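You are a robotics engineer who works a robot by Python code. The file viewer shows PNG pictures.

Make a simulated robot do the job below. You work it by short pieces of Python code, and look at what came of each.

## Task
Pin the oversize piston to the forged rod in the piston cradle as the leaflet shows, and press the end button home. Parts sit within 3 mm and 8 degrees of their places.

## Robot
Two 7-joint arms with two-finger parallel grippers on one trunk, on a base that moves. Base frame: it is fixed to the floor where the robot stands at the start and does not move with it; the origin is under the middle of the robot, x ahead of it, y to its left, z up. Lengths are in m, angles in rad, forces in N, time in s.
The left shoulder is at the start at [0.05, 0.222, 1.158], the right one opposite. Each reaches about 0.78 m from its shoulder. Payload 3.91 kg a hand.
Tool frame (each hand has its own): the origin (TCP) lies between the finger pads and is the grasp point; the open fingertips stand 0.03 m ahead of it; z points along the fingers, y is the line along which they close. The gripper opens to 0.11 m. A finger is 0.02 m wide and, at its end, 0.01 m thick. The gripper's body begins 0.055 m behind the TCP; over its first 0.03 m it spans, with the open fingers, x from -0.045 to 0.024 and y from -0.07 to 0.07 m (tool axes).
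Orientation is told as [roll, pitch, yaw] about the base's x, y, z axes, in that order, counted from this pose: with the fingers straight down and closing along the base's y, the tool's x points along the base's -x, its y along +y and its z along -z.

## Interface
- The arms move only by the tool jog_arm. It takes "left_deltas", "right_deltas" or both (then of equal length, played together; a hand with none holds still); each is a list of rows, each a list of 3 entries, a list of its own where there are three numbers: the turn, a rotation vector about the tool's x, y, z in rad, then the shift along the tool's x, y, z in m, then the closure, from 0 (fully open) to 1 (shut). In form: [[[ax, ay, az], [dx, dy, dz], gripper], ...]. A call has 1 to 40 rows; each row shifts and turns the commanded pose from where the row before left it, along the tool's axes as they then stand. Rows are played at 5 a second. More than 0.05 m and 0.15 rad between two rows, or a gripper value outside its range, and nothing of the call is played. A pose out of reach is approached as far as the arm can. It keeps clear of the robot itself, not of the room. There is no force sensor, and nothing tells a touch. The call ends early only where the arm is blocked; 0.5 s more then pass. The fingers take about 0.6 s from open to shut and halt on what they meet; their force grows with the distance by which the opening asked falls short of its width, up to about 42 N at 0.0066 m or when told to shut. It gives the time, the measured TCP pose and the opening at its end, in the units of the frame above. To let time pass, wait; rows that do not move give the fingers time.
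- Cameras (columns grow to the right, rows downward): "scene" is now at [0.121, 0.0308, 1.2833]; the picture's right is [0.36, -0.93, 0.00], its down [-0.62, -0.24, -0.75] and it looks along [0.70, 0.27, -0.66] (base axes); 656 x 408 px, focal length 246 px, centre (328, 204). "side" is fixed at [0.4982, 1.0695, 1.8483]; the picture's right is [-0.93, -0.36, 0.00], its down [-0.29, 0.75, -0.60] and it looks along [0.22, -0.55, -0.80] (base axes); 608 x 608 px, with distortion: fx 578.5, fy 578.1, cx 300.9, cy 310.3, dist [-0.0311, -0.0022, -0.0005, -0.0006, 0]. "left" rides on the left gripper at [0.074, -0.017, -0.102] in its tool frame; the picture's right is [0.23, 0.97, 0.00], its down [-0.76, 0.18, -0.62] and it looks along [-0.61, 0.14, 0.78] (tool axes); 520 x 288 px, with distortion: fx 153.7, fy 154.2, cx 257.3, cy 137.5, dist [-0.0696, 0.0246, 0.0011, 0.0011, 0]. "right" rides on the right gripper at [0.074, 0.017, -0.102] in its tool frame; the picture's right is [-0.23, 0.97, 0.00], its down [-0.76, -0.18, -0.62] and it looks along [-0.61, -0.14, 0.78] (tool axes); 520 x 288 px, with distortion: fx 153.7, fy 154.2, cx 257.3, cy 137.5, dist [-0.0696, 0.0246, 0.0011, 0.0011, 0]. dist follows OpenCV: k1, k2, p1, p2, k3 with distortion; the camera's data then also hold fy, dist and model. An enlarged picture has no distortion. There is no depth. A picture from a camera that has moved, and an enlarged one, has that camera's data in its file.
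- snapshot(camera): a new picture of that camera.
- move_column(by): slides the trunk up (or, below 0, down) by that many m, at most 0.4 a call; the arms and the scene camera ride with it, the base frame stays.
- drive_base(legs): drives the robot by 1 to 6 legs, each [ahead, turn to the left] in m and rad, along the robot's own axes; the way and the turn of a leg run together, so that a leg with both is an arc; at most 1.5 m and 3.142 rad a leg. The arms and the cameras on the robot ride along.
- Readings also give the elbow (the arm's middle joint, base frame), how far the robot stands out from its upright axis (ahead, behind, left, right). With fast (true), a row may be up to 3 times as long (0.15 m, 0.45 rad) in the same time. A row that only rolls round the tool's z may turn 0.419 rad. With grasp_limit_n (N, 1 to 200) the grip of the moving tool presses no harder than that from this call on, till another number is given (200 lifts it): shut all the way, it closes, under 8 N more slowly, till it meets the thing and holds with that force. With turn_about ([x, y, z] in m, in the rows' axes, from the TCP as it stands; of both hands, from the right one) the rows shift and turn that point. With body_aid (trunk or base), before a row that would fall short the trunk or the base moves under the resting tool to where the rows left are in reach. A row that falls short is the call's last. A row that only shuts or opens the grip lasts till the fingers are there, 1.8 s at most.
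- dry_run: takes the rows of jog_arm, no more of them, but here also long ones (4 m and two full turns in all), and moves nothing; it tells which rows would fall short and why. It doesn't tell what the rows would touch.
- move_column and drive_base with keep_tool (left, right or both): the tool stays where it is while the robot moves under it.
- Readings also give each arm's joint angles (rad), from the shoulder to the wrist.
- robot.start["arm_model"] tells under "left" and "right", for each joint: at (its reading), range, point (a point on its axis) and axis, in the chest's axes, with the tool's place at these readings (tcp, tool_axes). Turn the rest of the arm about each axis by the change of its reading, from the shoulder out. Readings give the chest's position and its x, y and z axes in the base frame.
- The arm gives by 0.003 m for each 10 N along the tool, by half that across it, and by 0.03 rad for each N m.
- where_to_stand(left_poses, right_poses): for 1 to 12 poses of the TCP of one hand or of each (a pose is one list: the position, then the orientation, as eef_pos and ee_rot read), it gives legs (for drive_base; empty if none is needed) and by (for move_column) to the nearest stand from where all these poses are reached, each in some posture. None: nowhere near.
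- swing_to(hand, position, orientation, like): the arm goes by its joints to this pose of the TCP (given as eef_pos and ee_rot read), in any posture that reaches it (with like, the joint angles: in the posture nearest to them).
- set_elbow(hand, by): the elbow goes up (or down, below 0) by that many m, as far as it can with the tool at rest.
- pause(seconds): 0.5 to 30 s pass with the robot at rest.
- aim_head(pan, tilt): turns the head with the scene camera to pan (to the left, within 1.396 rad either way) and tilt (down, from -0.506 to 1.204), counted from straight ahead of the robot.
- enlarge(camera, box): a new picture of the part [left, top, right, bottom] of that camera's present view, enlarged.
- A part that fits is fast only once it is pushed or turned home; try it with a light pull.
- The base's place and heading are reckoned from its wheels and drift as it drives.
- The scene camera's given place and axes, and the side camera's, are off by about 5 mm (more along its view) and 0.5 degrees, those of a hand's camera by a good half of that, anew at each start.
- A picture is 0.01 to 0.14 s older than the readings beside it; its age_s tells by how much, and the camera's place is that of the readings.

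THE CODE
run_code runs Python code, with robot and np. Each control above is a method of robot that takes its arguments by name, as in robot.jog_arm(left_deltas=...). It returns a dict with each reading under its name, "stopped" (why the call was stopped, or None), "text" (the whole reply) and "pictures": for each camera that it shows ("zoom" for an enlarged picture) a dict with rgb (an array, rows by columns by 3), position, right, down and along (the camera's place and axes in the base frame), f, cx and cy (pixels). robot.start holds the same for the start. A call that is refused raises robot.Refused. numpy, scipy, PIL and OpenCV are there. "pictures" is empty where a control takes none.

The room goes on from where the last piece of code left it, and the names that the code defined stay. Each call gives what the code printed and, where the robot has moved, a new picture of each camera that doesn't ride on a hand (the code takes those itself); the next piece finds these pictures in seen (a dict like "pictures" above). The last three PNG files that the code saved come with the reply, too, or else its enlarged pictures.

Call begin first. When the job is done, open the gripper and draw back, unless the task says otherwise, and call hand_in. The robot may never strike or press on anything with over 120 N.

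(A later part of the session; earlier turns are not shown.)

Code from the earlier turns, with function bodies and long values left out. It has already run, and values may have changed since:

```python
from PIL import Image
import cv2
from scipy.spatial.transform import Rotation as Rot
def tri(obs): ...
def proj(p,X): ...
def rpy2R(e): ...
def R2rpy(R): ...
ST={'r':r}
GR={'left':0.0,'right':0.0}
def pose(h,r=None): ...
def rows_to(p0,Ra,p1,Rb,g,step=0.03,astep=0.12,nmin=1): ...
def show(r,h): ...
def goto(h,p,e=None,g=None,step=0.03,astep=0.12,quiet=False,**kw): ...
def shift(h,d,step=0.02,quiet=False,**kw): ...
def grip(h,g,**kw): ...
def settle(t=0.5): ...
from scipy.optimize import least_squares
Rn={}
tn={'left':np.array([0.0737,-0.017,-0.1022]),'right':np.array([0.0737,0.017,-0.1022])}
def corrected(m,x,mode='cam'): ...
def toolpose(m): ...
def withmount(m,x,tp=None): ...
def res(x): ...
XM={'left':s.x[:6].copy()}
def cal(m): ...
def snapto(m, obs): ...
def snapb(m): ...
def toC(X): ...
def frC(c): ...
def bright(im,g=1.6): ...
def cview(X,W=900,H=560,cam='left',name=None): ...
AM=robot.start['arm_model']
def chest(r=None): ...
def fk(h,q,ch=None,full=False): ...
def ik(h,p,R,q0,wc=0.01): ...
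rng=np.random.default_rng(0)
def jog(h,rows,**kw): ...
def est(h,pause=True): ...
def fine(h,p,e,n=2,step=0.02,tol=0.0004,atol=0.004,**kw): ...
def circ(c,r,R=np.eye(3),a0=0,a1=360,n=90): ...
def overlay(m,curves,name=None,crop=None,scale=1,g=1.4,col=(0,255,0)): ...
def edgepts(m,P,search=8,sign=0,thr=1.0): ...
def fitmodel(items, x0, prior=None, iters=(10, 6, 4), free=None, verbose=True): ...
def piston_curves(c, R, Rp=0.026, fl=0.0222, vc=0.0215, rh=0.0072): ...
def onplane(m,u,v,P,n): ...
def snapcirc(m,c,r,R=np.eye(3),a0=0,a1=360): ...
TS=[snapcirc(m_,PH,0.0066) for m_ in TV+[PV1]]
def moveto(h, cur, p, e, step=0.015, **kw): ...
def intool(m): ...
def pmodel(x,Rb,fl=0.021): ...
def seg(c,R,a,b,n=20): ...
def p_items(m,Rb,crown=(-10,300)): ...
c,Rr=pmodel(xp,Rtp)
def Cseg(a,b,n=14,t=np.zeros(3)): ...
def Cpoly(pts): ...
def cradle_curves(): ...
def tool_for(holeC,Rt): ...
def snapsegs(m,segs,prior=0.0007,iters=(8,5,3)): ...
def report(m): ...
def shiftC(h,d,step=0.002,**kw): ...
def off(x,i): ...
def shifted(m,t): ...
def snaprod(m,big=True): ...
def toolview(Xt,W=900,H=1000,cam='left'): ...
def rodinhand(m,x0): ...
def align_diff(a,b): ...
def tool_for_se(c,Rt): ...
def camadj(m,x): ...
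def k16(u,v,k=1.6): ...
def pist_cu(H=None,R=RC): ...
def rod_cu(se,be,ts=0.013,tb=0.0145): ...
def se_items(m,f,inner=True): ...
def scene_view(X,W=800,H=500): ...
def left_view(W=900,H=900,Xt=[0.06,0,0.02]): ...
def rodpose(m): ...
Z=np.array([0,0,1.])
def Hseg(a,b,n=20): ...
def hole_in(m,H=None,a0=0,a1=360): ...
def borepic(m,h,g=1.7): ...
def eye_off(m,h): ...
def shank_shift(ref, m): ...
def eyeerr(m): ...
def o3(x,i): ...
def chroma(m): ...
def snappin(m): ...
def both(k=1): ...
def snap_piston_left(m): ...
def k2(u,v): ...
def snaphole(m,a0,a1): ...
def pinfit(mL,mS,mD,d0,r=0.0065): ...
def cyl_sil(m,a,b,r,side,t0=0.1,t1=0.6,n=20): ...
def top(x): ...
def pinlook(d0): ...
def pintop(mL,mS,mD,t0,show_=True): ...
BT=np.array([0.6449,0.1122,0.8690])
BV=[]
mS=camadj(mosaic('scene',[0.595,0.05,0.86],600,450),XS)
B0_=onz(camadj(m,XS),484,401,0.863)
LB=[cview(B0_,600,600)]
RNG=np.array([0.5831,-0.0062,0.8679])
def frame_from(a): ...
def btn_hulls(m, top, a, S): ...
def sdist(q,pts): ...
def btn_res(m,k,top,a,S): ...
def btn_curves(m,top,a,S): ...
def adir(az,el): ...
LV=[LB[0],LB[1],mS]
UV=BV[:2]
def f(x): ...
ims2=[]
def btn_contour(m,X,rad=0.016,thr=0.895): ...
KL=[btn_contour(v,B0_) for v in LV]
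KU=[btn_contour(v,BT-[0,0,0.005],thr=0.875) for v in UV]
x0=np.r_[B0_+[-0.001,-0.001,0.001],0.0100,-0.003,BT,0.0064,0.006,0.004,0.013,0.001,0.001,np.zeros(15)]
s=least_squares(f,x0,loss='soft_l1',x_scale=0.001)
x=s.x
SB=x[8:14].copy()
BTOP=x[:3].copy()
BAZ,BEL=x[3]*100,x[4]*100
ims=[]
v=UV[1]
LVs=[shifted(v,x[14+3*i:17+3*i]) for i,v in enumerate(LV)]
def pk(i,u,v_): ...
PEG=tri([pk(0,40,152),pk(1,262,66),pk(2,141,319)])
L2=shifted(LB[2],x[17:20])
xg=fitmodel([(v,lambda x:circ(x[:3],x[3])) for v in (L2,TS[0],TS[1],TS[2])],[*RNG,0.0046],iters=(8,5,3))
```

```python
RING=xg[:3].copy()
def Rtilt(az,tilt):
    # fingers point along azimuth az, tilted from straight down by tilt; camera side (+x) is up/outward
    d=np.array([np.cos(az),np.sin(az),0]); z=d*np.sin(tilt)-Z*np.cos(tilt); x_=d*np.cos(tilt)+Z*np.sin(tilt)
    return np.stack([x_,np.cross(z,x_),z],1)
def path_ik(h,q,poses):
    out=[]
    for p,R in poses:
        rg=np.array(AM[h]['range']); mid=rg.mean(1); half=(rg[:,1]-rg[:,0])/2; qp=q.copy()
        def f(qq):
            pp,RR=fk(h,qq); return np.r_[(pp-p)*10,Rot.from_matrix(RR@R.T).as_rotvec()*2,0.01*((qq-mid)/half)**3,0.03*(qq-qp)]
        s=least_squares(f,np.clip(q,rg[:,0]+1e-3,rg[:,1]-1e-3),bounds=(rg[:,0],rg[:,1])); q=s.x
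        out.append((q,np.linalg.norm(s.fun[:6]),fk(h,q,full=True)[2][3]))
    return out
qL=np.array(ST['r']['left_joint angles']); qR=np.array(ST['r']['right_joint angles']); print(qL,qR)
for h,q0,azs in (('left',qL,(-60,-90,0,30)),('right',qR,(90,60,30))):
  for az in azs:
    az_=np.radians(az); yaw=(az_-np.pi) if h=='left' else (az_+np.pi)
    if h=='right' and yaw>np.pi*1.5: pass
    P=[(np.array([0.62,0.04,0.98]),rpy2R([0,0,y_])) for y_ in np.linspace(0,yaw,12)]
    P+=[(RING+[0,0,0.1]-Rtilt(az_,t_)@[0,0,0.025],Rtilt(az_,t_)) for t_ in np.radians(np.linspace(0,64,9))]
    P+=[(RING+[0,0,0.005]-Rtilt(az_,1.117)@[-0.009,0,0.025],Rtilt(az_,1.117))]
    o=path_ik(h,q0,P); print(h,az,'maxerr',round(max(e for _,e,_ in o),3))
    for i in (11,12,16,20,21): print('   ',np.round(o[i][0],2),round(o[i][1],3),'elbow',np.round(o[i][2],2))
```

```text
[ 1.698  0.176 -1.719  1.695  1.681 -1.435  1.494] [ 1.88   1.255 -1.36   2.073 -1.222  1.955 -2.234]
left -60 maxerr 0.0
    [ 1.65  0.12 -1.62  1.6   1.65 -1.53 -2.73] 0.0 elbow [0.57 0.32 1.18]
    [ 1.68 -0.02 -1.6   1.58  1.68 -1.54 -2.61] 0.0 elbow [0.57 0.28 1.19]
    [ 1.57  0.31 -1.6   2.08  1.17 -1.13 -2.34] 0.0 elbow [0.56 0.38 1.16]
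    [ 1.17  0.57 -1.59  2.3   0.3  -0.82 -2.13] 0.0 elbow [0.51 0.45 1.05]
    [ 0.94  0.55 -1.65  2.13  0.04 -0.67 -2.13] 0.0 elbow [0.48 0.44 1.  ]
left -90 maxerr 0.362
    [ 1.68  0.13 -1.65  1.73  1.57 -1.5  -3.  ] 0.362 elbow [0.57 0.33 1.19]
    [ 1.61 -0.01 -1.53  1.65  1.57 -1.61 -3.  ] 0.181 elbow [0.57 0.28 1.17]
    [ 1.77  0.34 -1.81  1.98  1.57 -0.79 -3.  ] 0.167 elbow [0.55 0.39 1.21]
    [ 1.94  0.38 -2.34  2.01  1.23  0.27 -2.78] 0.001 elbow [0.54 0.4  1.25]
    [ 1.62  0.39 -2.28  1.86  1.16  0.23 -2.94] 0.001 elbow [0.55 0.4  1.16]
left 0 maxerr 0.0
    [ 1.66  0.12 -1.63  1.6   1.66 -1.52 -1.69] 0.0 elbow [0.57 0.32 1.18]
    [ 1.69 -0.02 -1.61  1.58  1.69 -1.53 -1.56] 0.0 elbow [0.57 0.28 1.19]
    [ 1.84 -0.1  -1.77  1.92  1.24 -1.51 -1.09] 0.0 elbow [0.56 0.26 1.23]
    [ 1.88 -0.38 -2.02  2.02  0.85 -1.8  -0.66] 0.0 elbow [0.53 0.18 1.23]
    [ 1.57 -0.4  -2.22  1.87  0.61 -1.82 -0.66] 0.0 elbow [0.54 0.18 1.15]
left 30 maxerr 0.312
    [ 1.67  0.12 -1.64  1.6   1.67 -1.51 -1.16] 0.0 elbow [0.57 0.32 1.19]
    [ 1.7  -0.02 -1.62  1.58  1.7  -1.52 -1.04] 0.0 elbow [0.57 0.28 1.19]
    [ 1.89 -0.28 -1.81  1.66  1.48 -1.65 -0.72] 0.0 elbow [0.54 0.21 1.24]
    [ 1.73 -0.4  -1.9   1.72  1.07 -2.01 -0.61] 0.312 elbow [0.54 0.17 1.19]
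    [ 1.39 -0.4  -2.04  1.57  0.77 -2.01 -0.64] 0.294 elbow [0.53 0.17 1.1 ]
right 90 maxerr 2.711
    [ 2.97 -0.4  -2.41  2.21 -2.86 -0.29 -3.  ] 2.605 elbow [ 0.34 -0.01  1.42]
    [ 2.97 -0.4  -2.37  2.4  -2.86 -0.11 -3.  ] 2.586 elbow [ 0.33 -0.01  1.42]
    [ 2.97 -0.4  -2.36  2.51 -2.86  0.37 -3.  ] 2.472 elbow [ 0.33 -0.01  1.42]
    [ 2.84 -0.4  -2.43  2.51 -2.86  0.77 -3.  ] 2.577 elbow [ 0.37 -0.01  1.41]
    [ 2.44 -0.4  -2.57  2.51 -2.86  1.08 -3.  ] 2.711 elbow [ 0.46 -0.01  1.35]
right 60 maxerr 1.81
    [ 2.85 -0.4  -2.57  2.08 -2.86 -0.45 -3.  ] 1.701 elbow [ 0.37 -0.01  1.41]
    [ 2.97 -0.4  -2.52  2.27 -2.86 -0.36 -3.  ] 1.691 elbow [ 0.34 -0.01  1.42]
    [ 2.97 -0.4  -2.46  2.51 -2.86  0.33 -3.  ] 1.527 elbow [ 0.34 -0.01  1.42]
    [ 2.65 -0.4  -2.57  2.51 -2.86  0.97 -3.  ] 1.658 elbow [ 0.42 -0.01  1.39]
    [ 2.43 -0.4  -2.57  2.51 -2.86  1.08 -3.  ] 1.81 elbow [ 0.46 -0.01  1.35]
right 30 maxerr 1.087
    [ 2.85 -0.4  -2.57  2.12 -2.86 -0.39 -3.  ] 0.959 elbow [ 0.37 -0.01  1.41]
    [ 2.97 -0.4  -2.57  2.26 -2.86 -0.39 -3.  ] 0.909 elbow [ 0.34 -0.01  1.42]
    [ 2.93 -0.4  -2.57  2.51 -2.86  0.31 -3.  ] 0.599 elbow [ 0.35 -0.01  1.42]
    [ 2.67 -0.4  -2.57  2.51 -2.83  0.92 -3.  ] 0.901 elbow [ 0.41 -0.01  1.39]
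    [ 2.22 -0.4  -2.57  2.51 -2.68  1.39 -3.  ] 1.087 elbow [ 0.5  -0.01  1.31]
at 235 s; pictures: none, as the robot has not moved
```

```python
Rn['right']=np.array([[-0.2271,0.9739,0],[-0.7618,-0.1777,-0.6229],[-0.6067,-0.1414,0.7823]]).T
U,_,V=np.linalg.svd(Rn['right']); Rn['right']=U@V; XM['right']=np.zeros(6)
def Rcamlow(az,tilt):
    # fingers tilted toward azimuth az, camera on the trailing (under) side
    d=np.array([np.cos(az),np.sin(az),0]); z=d*np.sin(tilt)-Z*np.cos(tilt); x_=-(d*np.cos(tilt)+Z*np.sin(tilt))
    return np.stack([x_,np.cross(z,x_),z],1)
def dryR(h,p,R):
    p0,Ra=pose(h); r=robot.dry_run(**{h+'_deltas':rows_to(p0,Ra,np.array(p,float),R,GR[h],0.045,0.14)[:40]}); print(r['text']); return 'every row' in r['text']
def turn_to(h,yaw_from,yaw_to,p):
    n=int(np.ceil(abs(yaw_to-yaw_from)/1.3))
    for y_ in np.linspace(yaw_from,yaw_to,n+1)[1:]:
        r=goto(h,p,[0,0,y_],astep=0.1,quiet=True)
    show(r,h); print('   q',r[h+'_joint angles'],'elbow',r[h+'_elbow'],'chest z',r['chest position'][2]); return r
shift('left',[0,0,0.03])
goto('right',[0.58,-0.20,1.08],[0,0,np.pi/2],astep=0.1)
Rr=Rcamlow(np.pi/2,np.radians(42))
if dryR('right',[0.58,-0.18,1.03],Rr):
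    r=goto('right',[0.58,-0.18,1.03],Rr,astep=0.06); print(r['right_joint angles'],r['right_elbow'])
    if dryR('right',[0.58,-0.135,0.93],Rr):
        r=goto('right',[0.58,-0.135,0.93],Rr,step=0.012); print(r['right_joint angles'],r['right_elbow'],r['chest position'])
r=turn_to('left',0,np.radians(-219),[0.60,0.056,0.995])
mR=cview([0.595,0.03,0.865],900,500,cam='right'); overlay(mR,[circ(RING,0.0045)],'a.png',scale=1.4)
```

```text
left t 235.7 pos [0.6054, 0.0558, 0.9943] rot [0.003, -0.001, 0.007] gap 0.0501 stopped None
!! None ['right hand out of reach, approached as far as the arm can: row 9 (row 9: joint 6, 7 at its end (1 is at the shoulder); short by 0.002 m and 0.052 rad)']
Traceback (most recent call last):
  File "code74", line 16, in <module>
    goto('right',[0.58,-0.20,1.08],[0,0,np.pi/2],astep=0.1)
    ~~~~^^^^^^^^^^^^^^^^^^^^^^^^^^^^^^^^^^^^^^^^^^^^^^^^^^^
  File "code8", line 31, in goto
    r=jog(h,rows_to(p0,Ra,np.array(p,float),Rb,GR[h],step,astep),**kw)
  File "code22", line 6, in jog
    if r['stopped'] or odd: print('!!',r['stopped'],odd); raise RuntimeError('move ended early')
                                                          ^^^^^^^^^^^^^^^^^^^^^^^^^^^^^^^^^^^^^^
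RuntimeError: move ended early
at 238 s; pictures: scene, side
```

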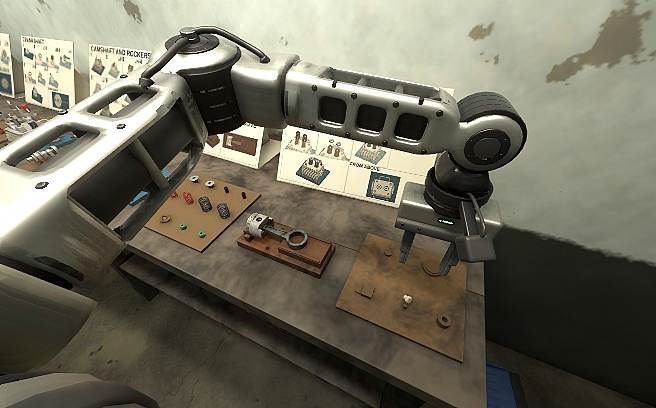

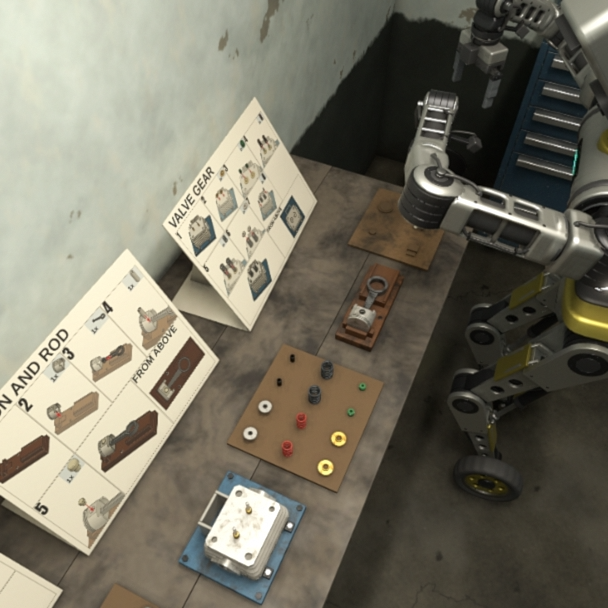

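```python
r=settle(); qR=np.array(r['right_joint angles']); print(qR,r['right_eef_pos'],r['right_ee_rot'],r['chest position'])
Rr=Rcamlow(np.pi/2,np.radians(42)); rgR=np.array(AM['right']['range']); sols=[]
for k in range(30):
    q,e,mg=ik('right',np.array([0.58,-0.135,0.93]),Rr,rng.uniform(rgR[:,0],rgR[:,1]))
    if e<0.005 and all(np.abs(q-s_).max()>0.3 for s_ in sols): sols.append(q); print(np.round(q,2),round(mg,2),'elbow',fk('right',q,full=True)[2][3])
for q in sols:
    q2,e,mg=ik('right',np.array([0.56,-0.22,1.05]),Rr,q); print('high',np.round(q2,2),round(e,4),round(mg,2))
    if abs(q2[0]-qR[0])<1.2:
        for s_ in np.linspace(0,1,6):
            p,R,pts=fk('right',qR+(q2-qR)*s_,full=True); print('    ',round(s_,1),p,'cam',p+R@tn['right'],'elbow',pts[3])
```

```text
[ 1.545  1.18  -1.047  2.077 -1.325  2.009 -3.009] [0.5706, -0.2083, 1.0979] [-0.003, 0.0, 0.827] [0.2211, 0.0812, 1.155]
[ 0.96  1.36 -1.19  2.04 -1.12  1.02  2.02] 0.47 elbow [ 0.347  -0.4268  1.1154]
[-0.89  1.95  0.45  2.04  2.45 -0.71 -1.43] 0.26 elbow [ 0.3801 -0.4124  1.2153]
[-0.77  2.1   0.24  2.04 -0.42  0.63  1.49] 0.38 elbow [ 0.3975 -0.3938  1.2522]
[-0.71  2.46 -0.04  2.04 -2.8  -0.61 -2.31] 0.06 elbow [ 0.442  -0.3263  1.3165]
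[ 2.16 -0.16  2.56  2.04  1.36  1.33  0.11] 0.01 elbow [ 0.5287 -0.0996  1.3043]
[ 0.47  1.26 -0.62  2.04  1.89 -1.17 -1.05] 0.47 elbow [ 0.338  -0.4195  1.0718]
high [ 0.1   1.9  -0.21  1.98 -0.56  1.18  1.68] 0.0 0.53
high [-0.08  1.45  0.29  1.98  2.21 -1.5  -1.12] 0.0 0.51
high [-0.22  1.49  0.4   1.98 -0.9   1.46  2.  ] 0.0 0.53
high [-0.25  2.57 -0.43  1.98 -2.86 -1.07 -2.26] 0.0191 0.0
high [ 2.43 -0.06  2.28  1.98  0.98  1.56  0.23] 0.0 0.29
     0.0 [ 0.5709 -0.2066  1.0982] cam [ 0.5082 -0.2492  1.2003] elbow [ 0.4065 -0.4074  1.1616]
     0.2 [ 0.472  -0.1117  1.2956] cam [ 0.3878 -0.1975  1.3371] elbow [ 0.455  -0.3728  1.2007]
     0.4 [ 0.2713 -0.1588  1.3443] cam [ 0.2227 -0.276   1.352 ] elbow [ 0.4849 -0.3305  1.2458]
     0.6 [ 0.202  -0.2938  1.2233] cam [ 0.1987 -0.4197  1.2408] elbow [ 0.5001 -0.2786  1.2915]
     0.8 [ 0.3509 -0.3501  1.083 ] cam [ 0.3538 -0.4708  1.1228] elbow [ 0.4998 -0.2136  1.3352]
     1.0 [ 0.56 -0.22  1.05] cam [ 0.543  -0.3432  1.0766] elbow [ 0.4793 -0.1361  1.3711]
high [ 1.    1.61 -0.9   1.98  2.31 -1.38 -1.21] 0.0 0.53
     0.0 [ 0.5709 -0.2066  1.0982] cam [ 0.5082 -0.2492  1.2003] elbow [ 0.4065 -0.4074  1.1616]
     0.2 [ 0.5408 -0.0797  1.1639] cam [ 0.4861 -0.179   1.2214] elbow [ 0.3831 -0.4178  1.1513]
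     0.4 [ 0.6124 -0.0864  1.2941] cam [ 0.544  -0.1897  1.3228] elbow [ 0.3584 -0.4262  1.1463]
     0.6 [ 0.731  -0.1953  1.268 ] cam [ 0.6602 -0.2953  1.3018] elbow [ 0.3335 -0.4325  1.1467]
     0.8 [ 0.717  -0.2499  1.1098] cam [ 0.6642 -0.3585  1.1496] elbow [ 0.3096 -0.4365  1.1525]
     1.0 [ 0.56 -0.22  1.05] cam [ 0.543  -0.3432  1.0766] elbow [ 0.2875 -0.4382  1.1633]
at 239 s; pictures: scene, side
```

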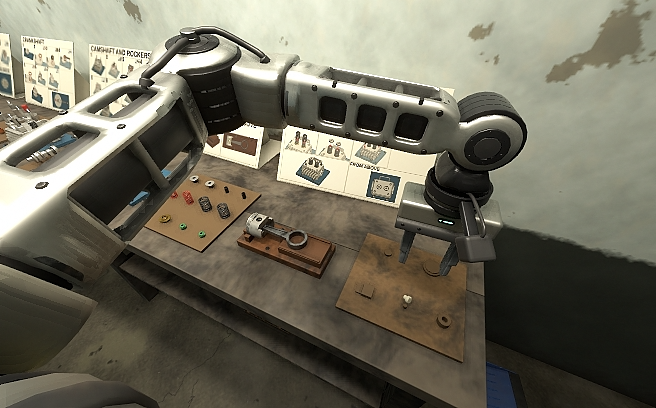

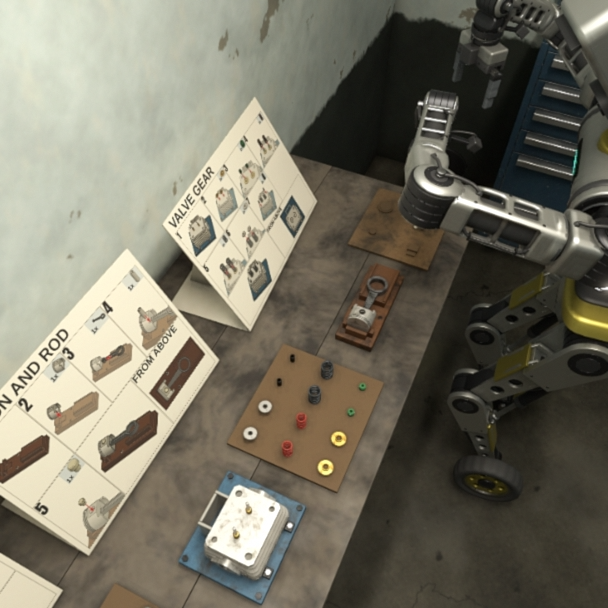

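```python
r=turn_to('right',0.827,-1.5*np.pi,[0.57,-0.20,1.06])
if dryR('right',[0.58,-0.18,1.02],Rr):
    r=goto('right',[0.58,-0.18,1.02],Rr,astep=0.06); print(r['right_joint angles'],r['right_elbow'])
    if dryR('right',[0.58,-0.135,0.93],Rr):
        r=goto('right',[0.58,-0.135,0.93],Rr,step=0.012); print(r['right_joint angles'],r['right_elbow'],r['chest position'])
r=turn_to('left',0,np.radians(-219),[0.60,0.056,0.995])
mR=cview([0.595,0.03,0.865],900,500,cam='right'); overlay(mR,[circ(RING,0.0045)],'a.png',scale=1.4)
```

```text
right t 252.6 pos [0.5684, -0.2014, 1.0604] rot [-0.001, 0.002, 1.569] gap 0.1104 stopped None
   q [1.393, 1.227, -1.096, 2.166, -1.447, 1.859, 2.527] elbow [0.3924, -0.4151, 1.1666] chest z 1.179
every row is in reach
right t 255.6 pos [0.5818, -0.1789, 1.0198] rot [0.014, -0.733, 1.568] gap 0.1104 stopped None
[1.072, 1.466, -1.1, 1.997, -0.962, 1.234, 1.981] [0.3274, -0.4366, 1.1633]
every row is in reach
right t 257.9 pos [0.5799, -0.1361, 0.9297] rot [-0.01, -0.731, 1.576] gap 0.1104 stopped None
[0.88, 1.349, -1.159, 2.035, -1.161, 0.988, 2.002] [0.3496, -0.4284, 1.1246] [0.2222, 0.079, 1.1724]
left t 266.8 pos [0.6007, 0.0547, 0.9941] rot [0.0, -0.002, 2.463] gap 0.0501 stopped None
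   q [1.62, 0.185, -1.587, 1.712, 1.62, -1.557, -2.306] elbow [0.5669, 0.3443, 1.187] chest z 1.1733
at 267 s; pictures: scene, side, a.png
```

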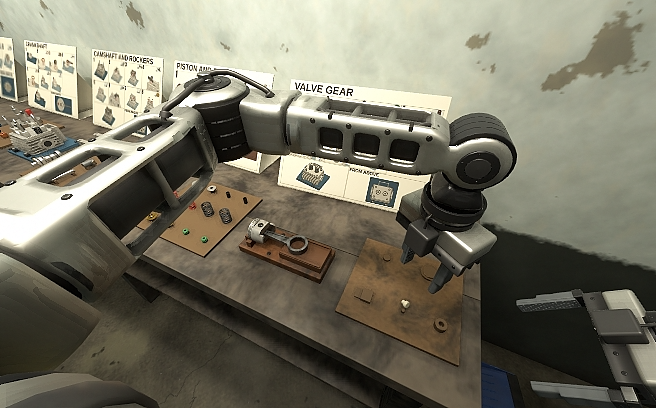

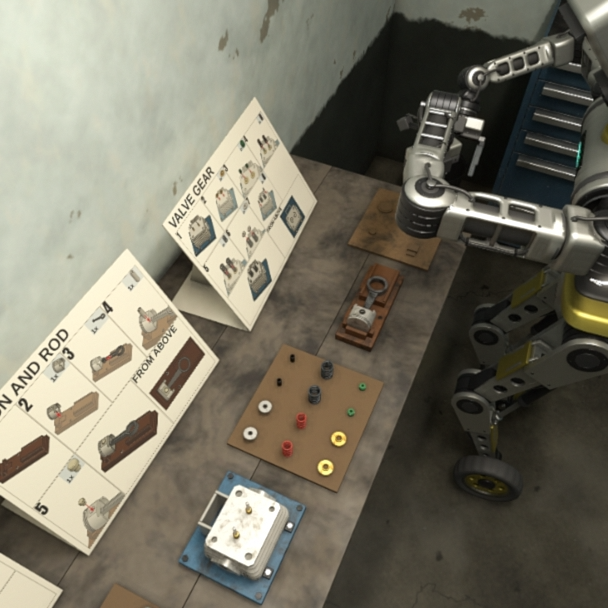

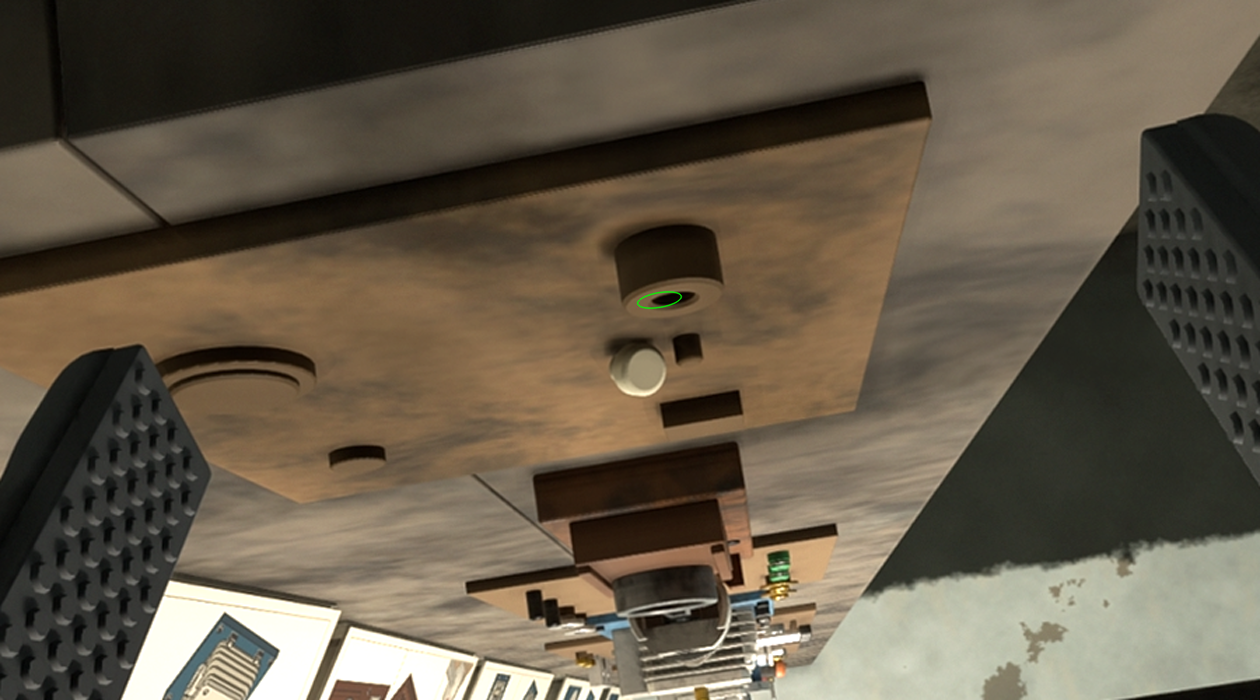

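```python
def upright(m,X,half=0.03,px=600,aspect=1.0):
    X=np.array(X,float); al=X-m['position']; D=np.linalg.norm(al); al/=D
    rt=np.cross(al,Z); rt/=np.linalg.norm(rt); dn=np.cross(al,rt)
    W,H_=px,int(px*aspect); F=px/2*D/half
    o={k:v for k,v in m.items() if k not in('_g','fy','dist')}; o.update(right=rt,down=dn,along=al,f=F,cx=W/2,cy=H_/2)
    K=lambda c:np.array([[c['f'],0,c['cx']],[0,c['f'],c['cy']],[0,0,1.]])
    Rm=lambda c:np.array([c['right'],c['down'],c['along']],float)
    Hm=K(o)@Rm(o)@np.linalg.inv(Rm(m))@np.linalg.inv(K(m))
    o['rgb']=cv2.warpPerspective(m['rgb'],Hm,(W,H_),flags=cv2.INTER_CUBIC); return o
hB=adir(BAZ,0); nB=np.array([-hB[1],hB[0],0]); aB=adir(BAZ,BEL)
Bmid=BTOP+aB*0.0061+hB*-0.0005; Bmid[2]=0.864
Rax=rpy2R([0,0,BAZ-np.pi/2-np.pi]); print(R2rpy(Rax),Rax[:,0],nB)
GR['left']=0.775
TRAY=0.8585
goto('left',Bmid*[1,1,0]-0.0045*nB+[0,0,TRAY+0.030+0.05],Rax,step=0.012)
goto('left',Bmid*[1,1,0]-0.0045*nB+[0,0,TRAY+0.030+0.022],Rax,step=0.007)
mL=cview(Bmid,600,600)
mR=cview([0.595,0.03,0.87],700,500,cam='right'); mRu=upright(mR,[0.595,0.056,0.872],0.045,1100,0.75)
def tipcurves(tool,gap):
    p,R=tool; out=[]
    for s in(-1,1):
        y=s*(gap/2+0.001)-0.0000
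        out.append((p+np.array([[0.0098,y,0.015],[0.0098,y,0.0294],[-0.0098,y,0.0294],[-0.0098,y,0.015]])@R.T,(0,200,255)))
    return out
gap=ST['r']['left_finger_gap']
overlay(mL,btn_curves(mL,BTOP,aB,SB)+[circ(PEG[0],0.003)],'a.png',scale=1.5,g=1.2)
overlay(mRu,tipcurves(mL['tool'],gap)+btn_curves(mRu,BTOP,aB,SB)+[circ(RING,0.0045),circ(PEG[0],0.003)],'b.png',g=1.8)
```

```text
[0.     0.     2.4624] [ 0.7781 -0.6282  0.    ] [-0.7781  0.6282  0.    ]
left t 269.0 pos [0.602, 0.0539, 0.9384] rot [-0.004, -0.002, 2.462] gap 0.0248 stopped None
left t 270.2 pos [0.604, 0.0555, 0.9099] rot [-0.002, -0.002, 2.464] gap 0.0248 stopped None
at 271 s; pictures: scene, side, a.png, b.png
```

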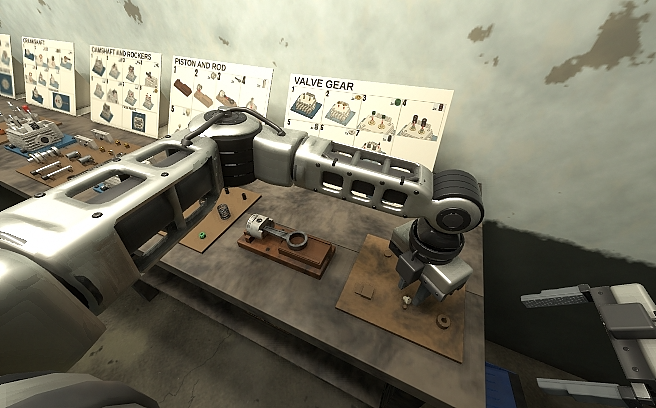

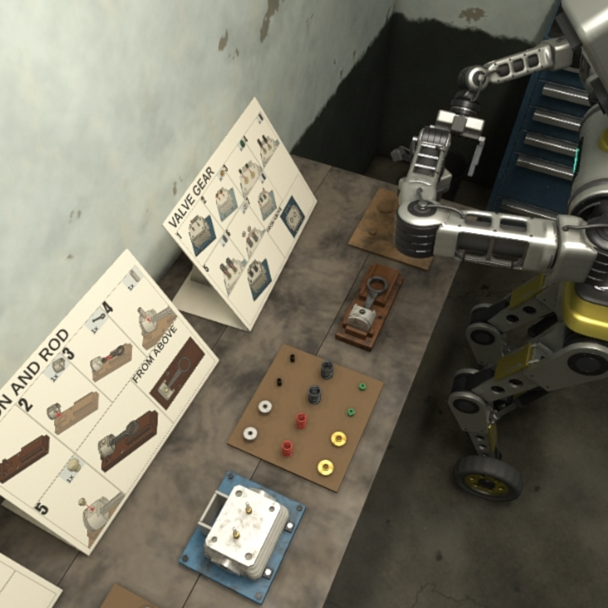

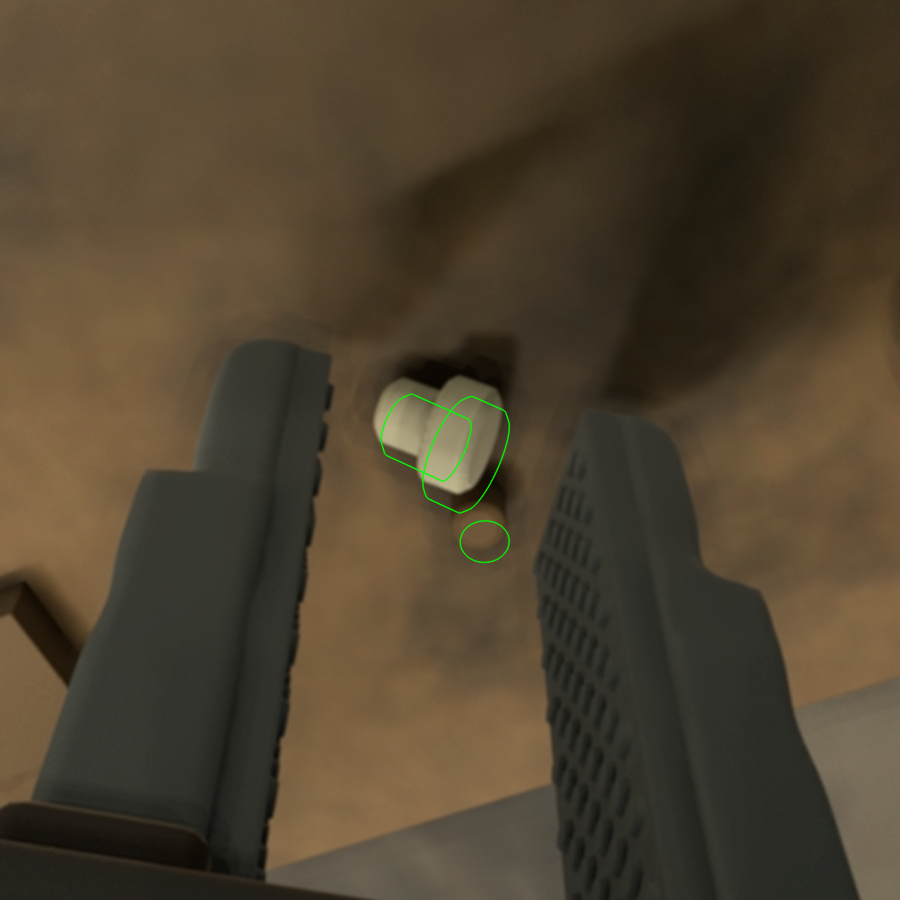

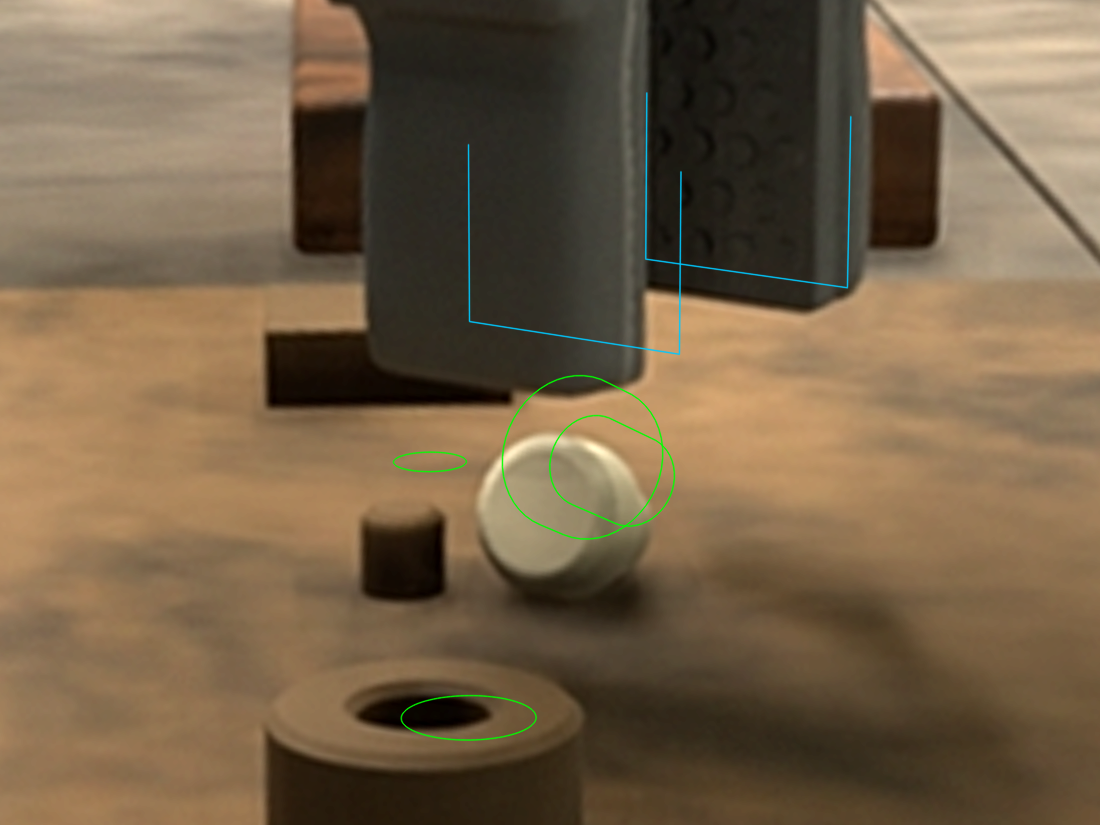

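```python
def snap2(m,obs):
    def f(t):
        o=dict(m); o['position']=m['position']+t
        return np.r_[np.concatenate([(proj(o,X)[0]-uv) for X,uv in obs]),t/0.003]
    t=least_squares(f,np.zeros(3),x_scale=0.001).x; print('cam shift',np.round(t*1000,2),'res',np.round(f(t)[:-3],1)); return shifted(m,-t)
def corner(tool,gap,sx,sy): return tool[0]+tool[1]@np.array([sx*0.0098,sy*(gap/2+0.001),0.0294])
for sx in(-1,1):
    for sy in(-1,1): print(sx,sy,proj(mRu,corner(mL['tool'],gap,sx,sy))[0])
cs_={sy:corner(mL['tool'],gap,1,sy) for sy in(-1,1)}
far=min(cs_.values(),key=lambda X:proj(mRu,X)[0][1]); near=max(cs_.values(),key=lambda X:proj(mRu,X)[0][1])
mRs=snap2(mRu,[(far,np.array([812,311.])),(near,np.array([644,378.]))])
def fitbtn(views,top,az,el,ks=None,prior=(0.003,0.3,0.05)):
    ks=ks or [btn_contour(v,top+adir(az,el)*0.005) for v in views]
    def f(x): return np.r_[np.concatenate([btn_res(v,k,x[:3],adir(x[3]*100,x[4]*100),SB)*1000*np.linalg.norm(top-v['position'])/v['f']/0.15 for v,k in zip(views,ks)]),(x[:3]-top)/prior[0],(x[3]*100-az)/prior[1],(x[4]*100-el)/prior[2]]
    s=least_squares(f,np.r_[top,az/100,el/100],loss='cauchy',x_scale=0.001); x=s.x
    print('button top',np.round(x[:3]*1000,2),'az,el',np.round(np.degrees(x[3:]*100),1),'med',round(float(np.median(np.abs(s.fun))),2)); return x[:3],x[3]*100,x[4]*100
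t0_=tri([(mL,*(np.array([494,440])/1.5)),(mRs,537,512)]); print(t0_)
top,az,el=fitbtn([mL,mRs],t0_[0],BAZ,BEL)
pg=tri([(mL,*(np.array([478,526])/1.5)),(mRs,403,512)]); print('peg',pg)
p,R=mL['tool']; a_=adir(az,el)
low=top[2]+a_[2]*0.0046-0.0063*np.cos(el); print('lowest point',low,'fingertip z',corner(mL['tool'],gap,0,1)[2])
print('tool frame: top',R.T@(top-p)*1000,'tip',R.T@(top+a_*0.0122-p)*1000,'peg',R.T@(pg[0]-p)*1000)
a=overlay(mL,btn_curves(mL,top,a_,SB),crop=[200,200,400,400],scale=3.5,g=1.3); b=overlay(mRs,btn_curves(mRs,top,a_,SB)+tipcurves(mL['tool'],gap),crop=[250,100,950,800],g=1.8)
Image.fromarray(np.hstack([a,b])).save('a.png')
```

```text
-1 -1 [645.259  258.6171]
-1 1 [468.9968 321.062 ]
1 -1 [846.9286 287.2201]
1 1 [678.9532 353.7585]
cam shift [ 2.43 -2.46  2.52] res [ 0.5 -0.3 -0.4  0.3]
(array([0.5965, 0.0519, 0.8664]), [0.0003091374587826842, 0.00030913745878261934])
button top [597.29  53.57 866.34] az,el [ 56.9 -26.4] med 1.39
peg (array([0.5858, 0.0589, 0.8647]), [0.00016933308394203732, 0.00016933308394216247])
lowest point 0.8586572830179663 fingertip z 0.8810312773461438
tool frame: top [-4.1156  5.6414 44.1146] tip [-5.2161 -5.2182 49.5642] peg [-16.4114   8.7036  45.7365]
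at 271 s; pictures: a.png
```

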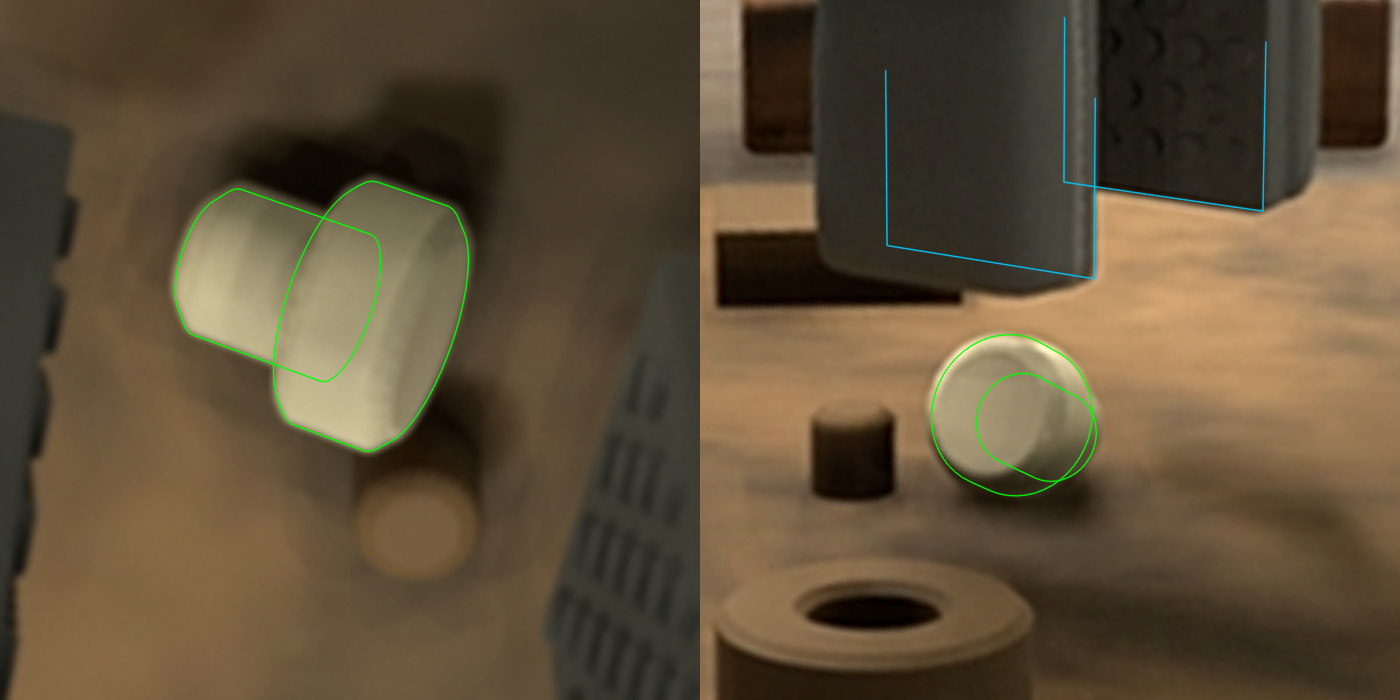

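```python
TRAY=0.8587
p,R=mL['tool']; Rax=rpy2R([0,0,np.radians(54.5)-1.5*np.pi])
tg=p+R@[0,0.0008,0]; tg[2]=TRAY+0.0294+0.005
cur=moveto('left',(p,R),tg,Rax,step=0.004)
shift('left',[0,0,-0.0033],step=0.0015)
mL=cview(top,600,600)
mR=cview([0.595,0.03,0.87],700,500,cam='right'); mRu=upright(shifted(mR,-np.array([2.43,-2.46,2.52])/1000),[0.595,0.056,0.868],0.03,800,0.8)
a=overlay(mL,[],crop=[140,140,460,460],scale=2,g=1.8); b=overlay(mRu,tipcurves(mL['tool'],gap),g=2)
Image.fromarray(np.hstack([a,b])).save('a.png')
```

```text
left t 272.4 pos [0.6037, 0.0562, 0.8935] rot [0.0, 0.006, 2.517] gap 0.0248 stopped None
left t 273.3 pos [0.6018, 0.0543, 0.8893] rot [-0.002, 0.005, 2.517] gap 0.0248 stopped None
at 274 s; pictures: scene, side, a.png
```

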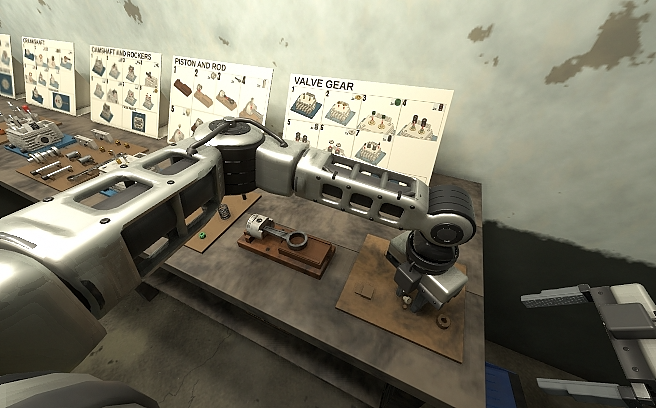

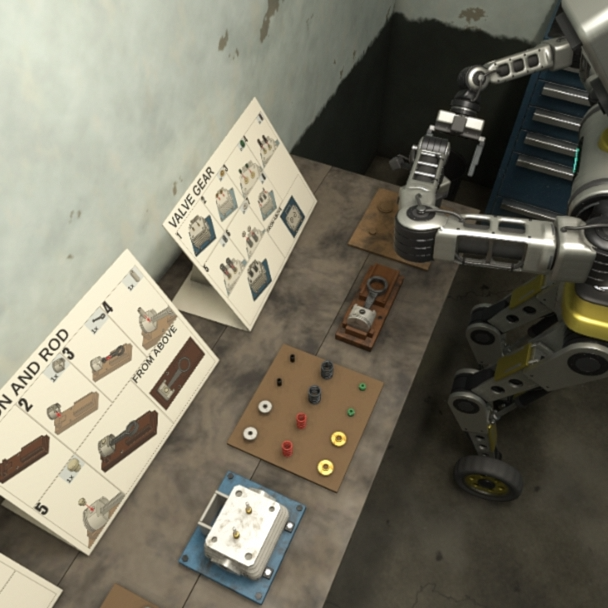

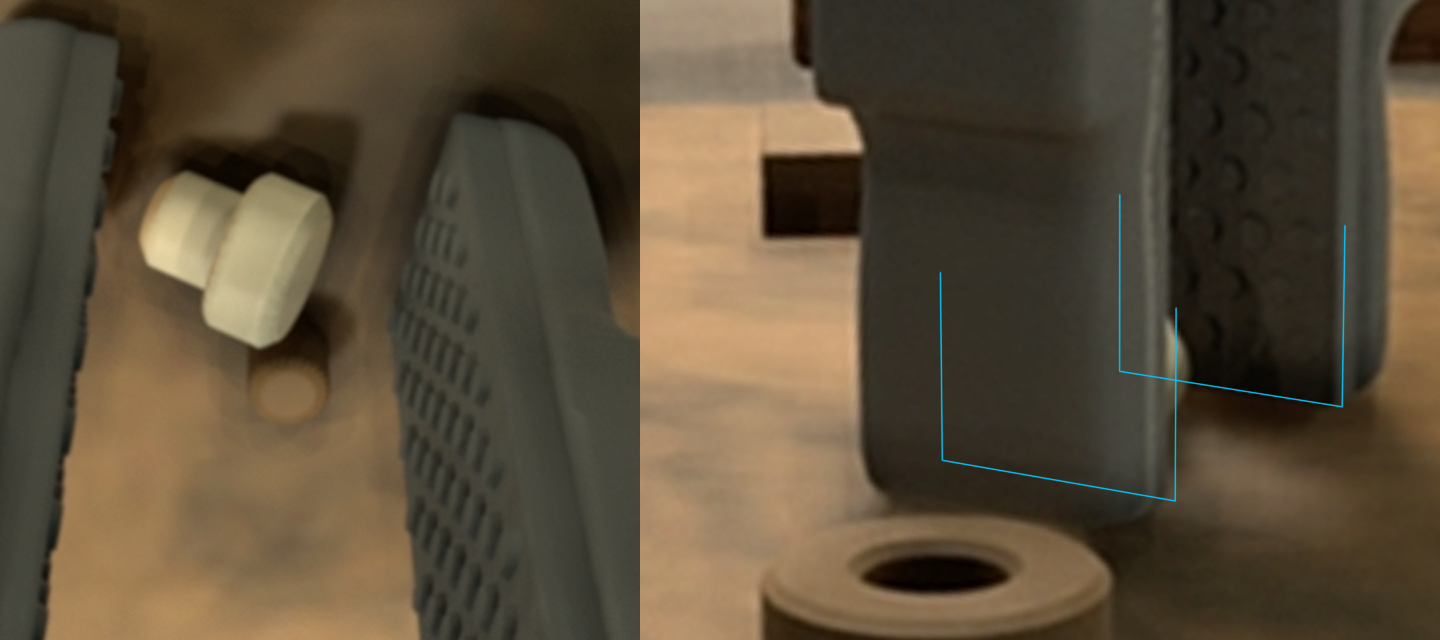

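```python
grip('left',1.0,grasp_limit_n=6); r=settle(0.8); show(r,'left')
m1_=toolview([-0.004,0,0.025],400,400)
shift('left',[0,0,0.015],step=0.003)
m2_=toolview([-0.004,0,0.025],400,400); show(ST['r'],'left')
Image.fromarray(np.hstack([overlay(v,[],crop=[60,60,340,340],scale=2.3,g=1.8) for v in(m1_,m2_)])).save('a.png')
```

```text
left t 276.1 pos [0.6019, 0.0543, 0.8895] rot [-0.001, 0.005, 2.519] gap 0.0128 stopped None
left t 276.9 pos [0.6019, 0.0543, 0.8895] rot [-0.001, 0.005, 2.519] gap 0.0128 stopped None
left t 279.0 pos [0.603, 0.0544, 0.9055] rot [-0.001, 0.005, 2.519] gap 0.0128 stopped None
left t 279.5 pos [0.6032, 0.0544, 0.9055] rot [-0.001, 0.005, 2.519] gap 0.0128 stopped None
at 279 s; pictures: scene, side, a.png
```

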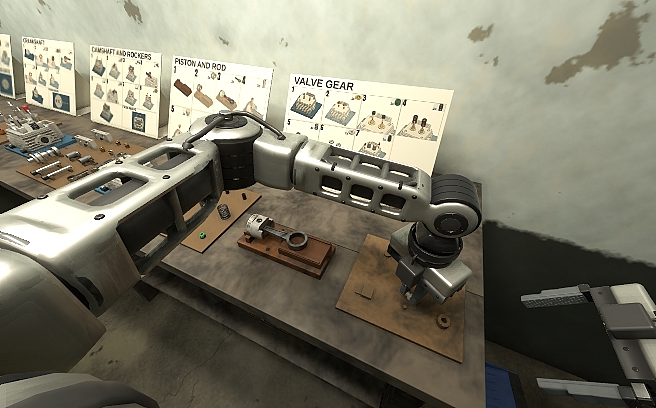

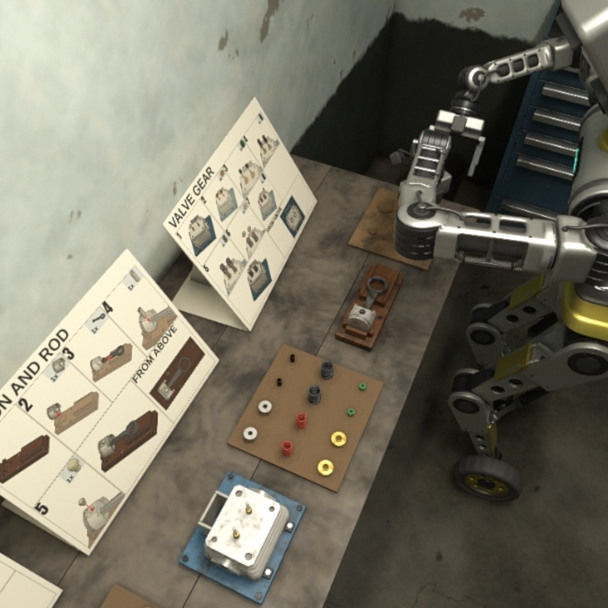

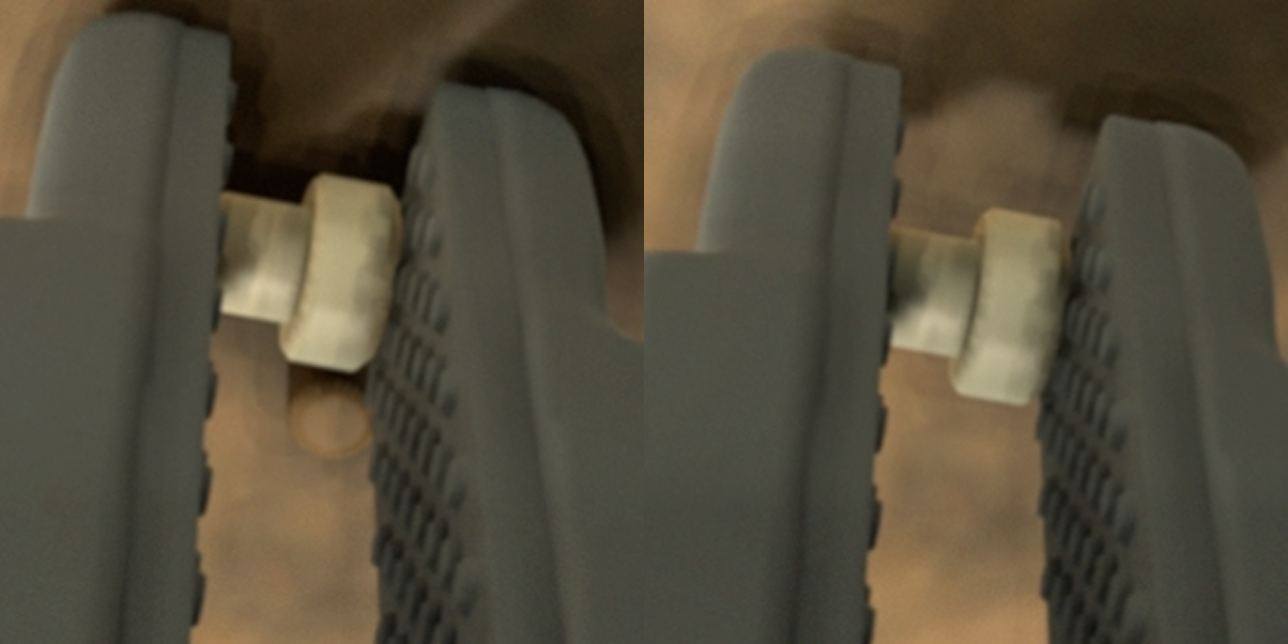

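```python
shift('left',[0,0,0.045],step=0.01)
r=turn_to('left',np.radians(-215.5),np.radians(-100),[0.635,0.055,0.95])
Rp=rpy2R([0,0,np.radians(-100)])
goto('left',[0.635,0.055,0.915],Rp,step=0.008)
p0,Ra=est('left')
cur=moveto('left',(p0,Ra),[0.635,0.055,0.8935],Rp,step=0.004)
mL=toolview([-0.004,0,0.025],400,400)
mR=cview([0.635,0.055,0.868],500,280,cam='right'); mRu=upright(shifted(mR,-np.array([2.43,-2.46,2.52])/1000),[0.635,0.055,0.868],0.03,800,0.8)
gap=ST['r']['left_finger_gap']; print(mL['tool'][0],gap)
a=overlay(mL,[],crop=[40,40,360,360],scale=2,g=1.8); b=overlay(mRu,tipcurves(mL['tool'],gap),g=2)
Image.fromarray(np.hstack([a,b])).save('a.png')
```

```text
left t 280.8 pos [0.6018, 0.054, 0.9495] rot [-0.001, 0.005, 2.519] gap 0.0128 stopped None
left t 285.9 pos [0.6359, 0.0546, 0.9491] rot [-0.004, 0.0, -1.745] gap 0.0128 stopped None
   q [1.527, 0.161, -1.593, 1.564, 1.532, -1.543, -0.354] elbow [0.5642, 0.3318, 1.1506] chest z 1.1631
left t 287.3 pos [0.6346, 0.0557, 0.9169] rot [0.004, 0.003, -1.744] gap 0.0128 stopped None
left t 289.6 pos [0.6345, 0.0539, 0.892] rot [-0.005, -0.001, -1.745] gap 0.0128 stopped None
[0.6346 0.0538 0.8931] 0.0128
at 291 s; pictures: scene, side, a.png
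```

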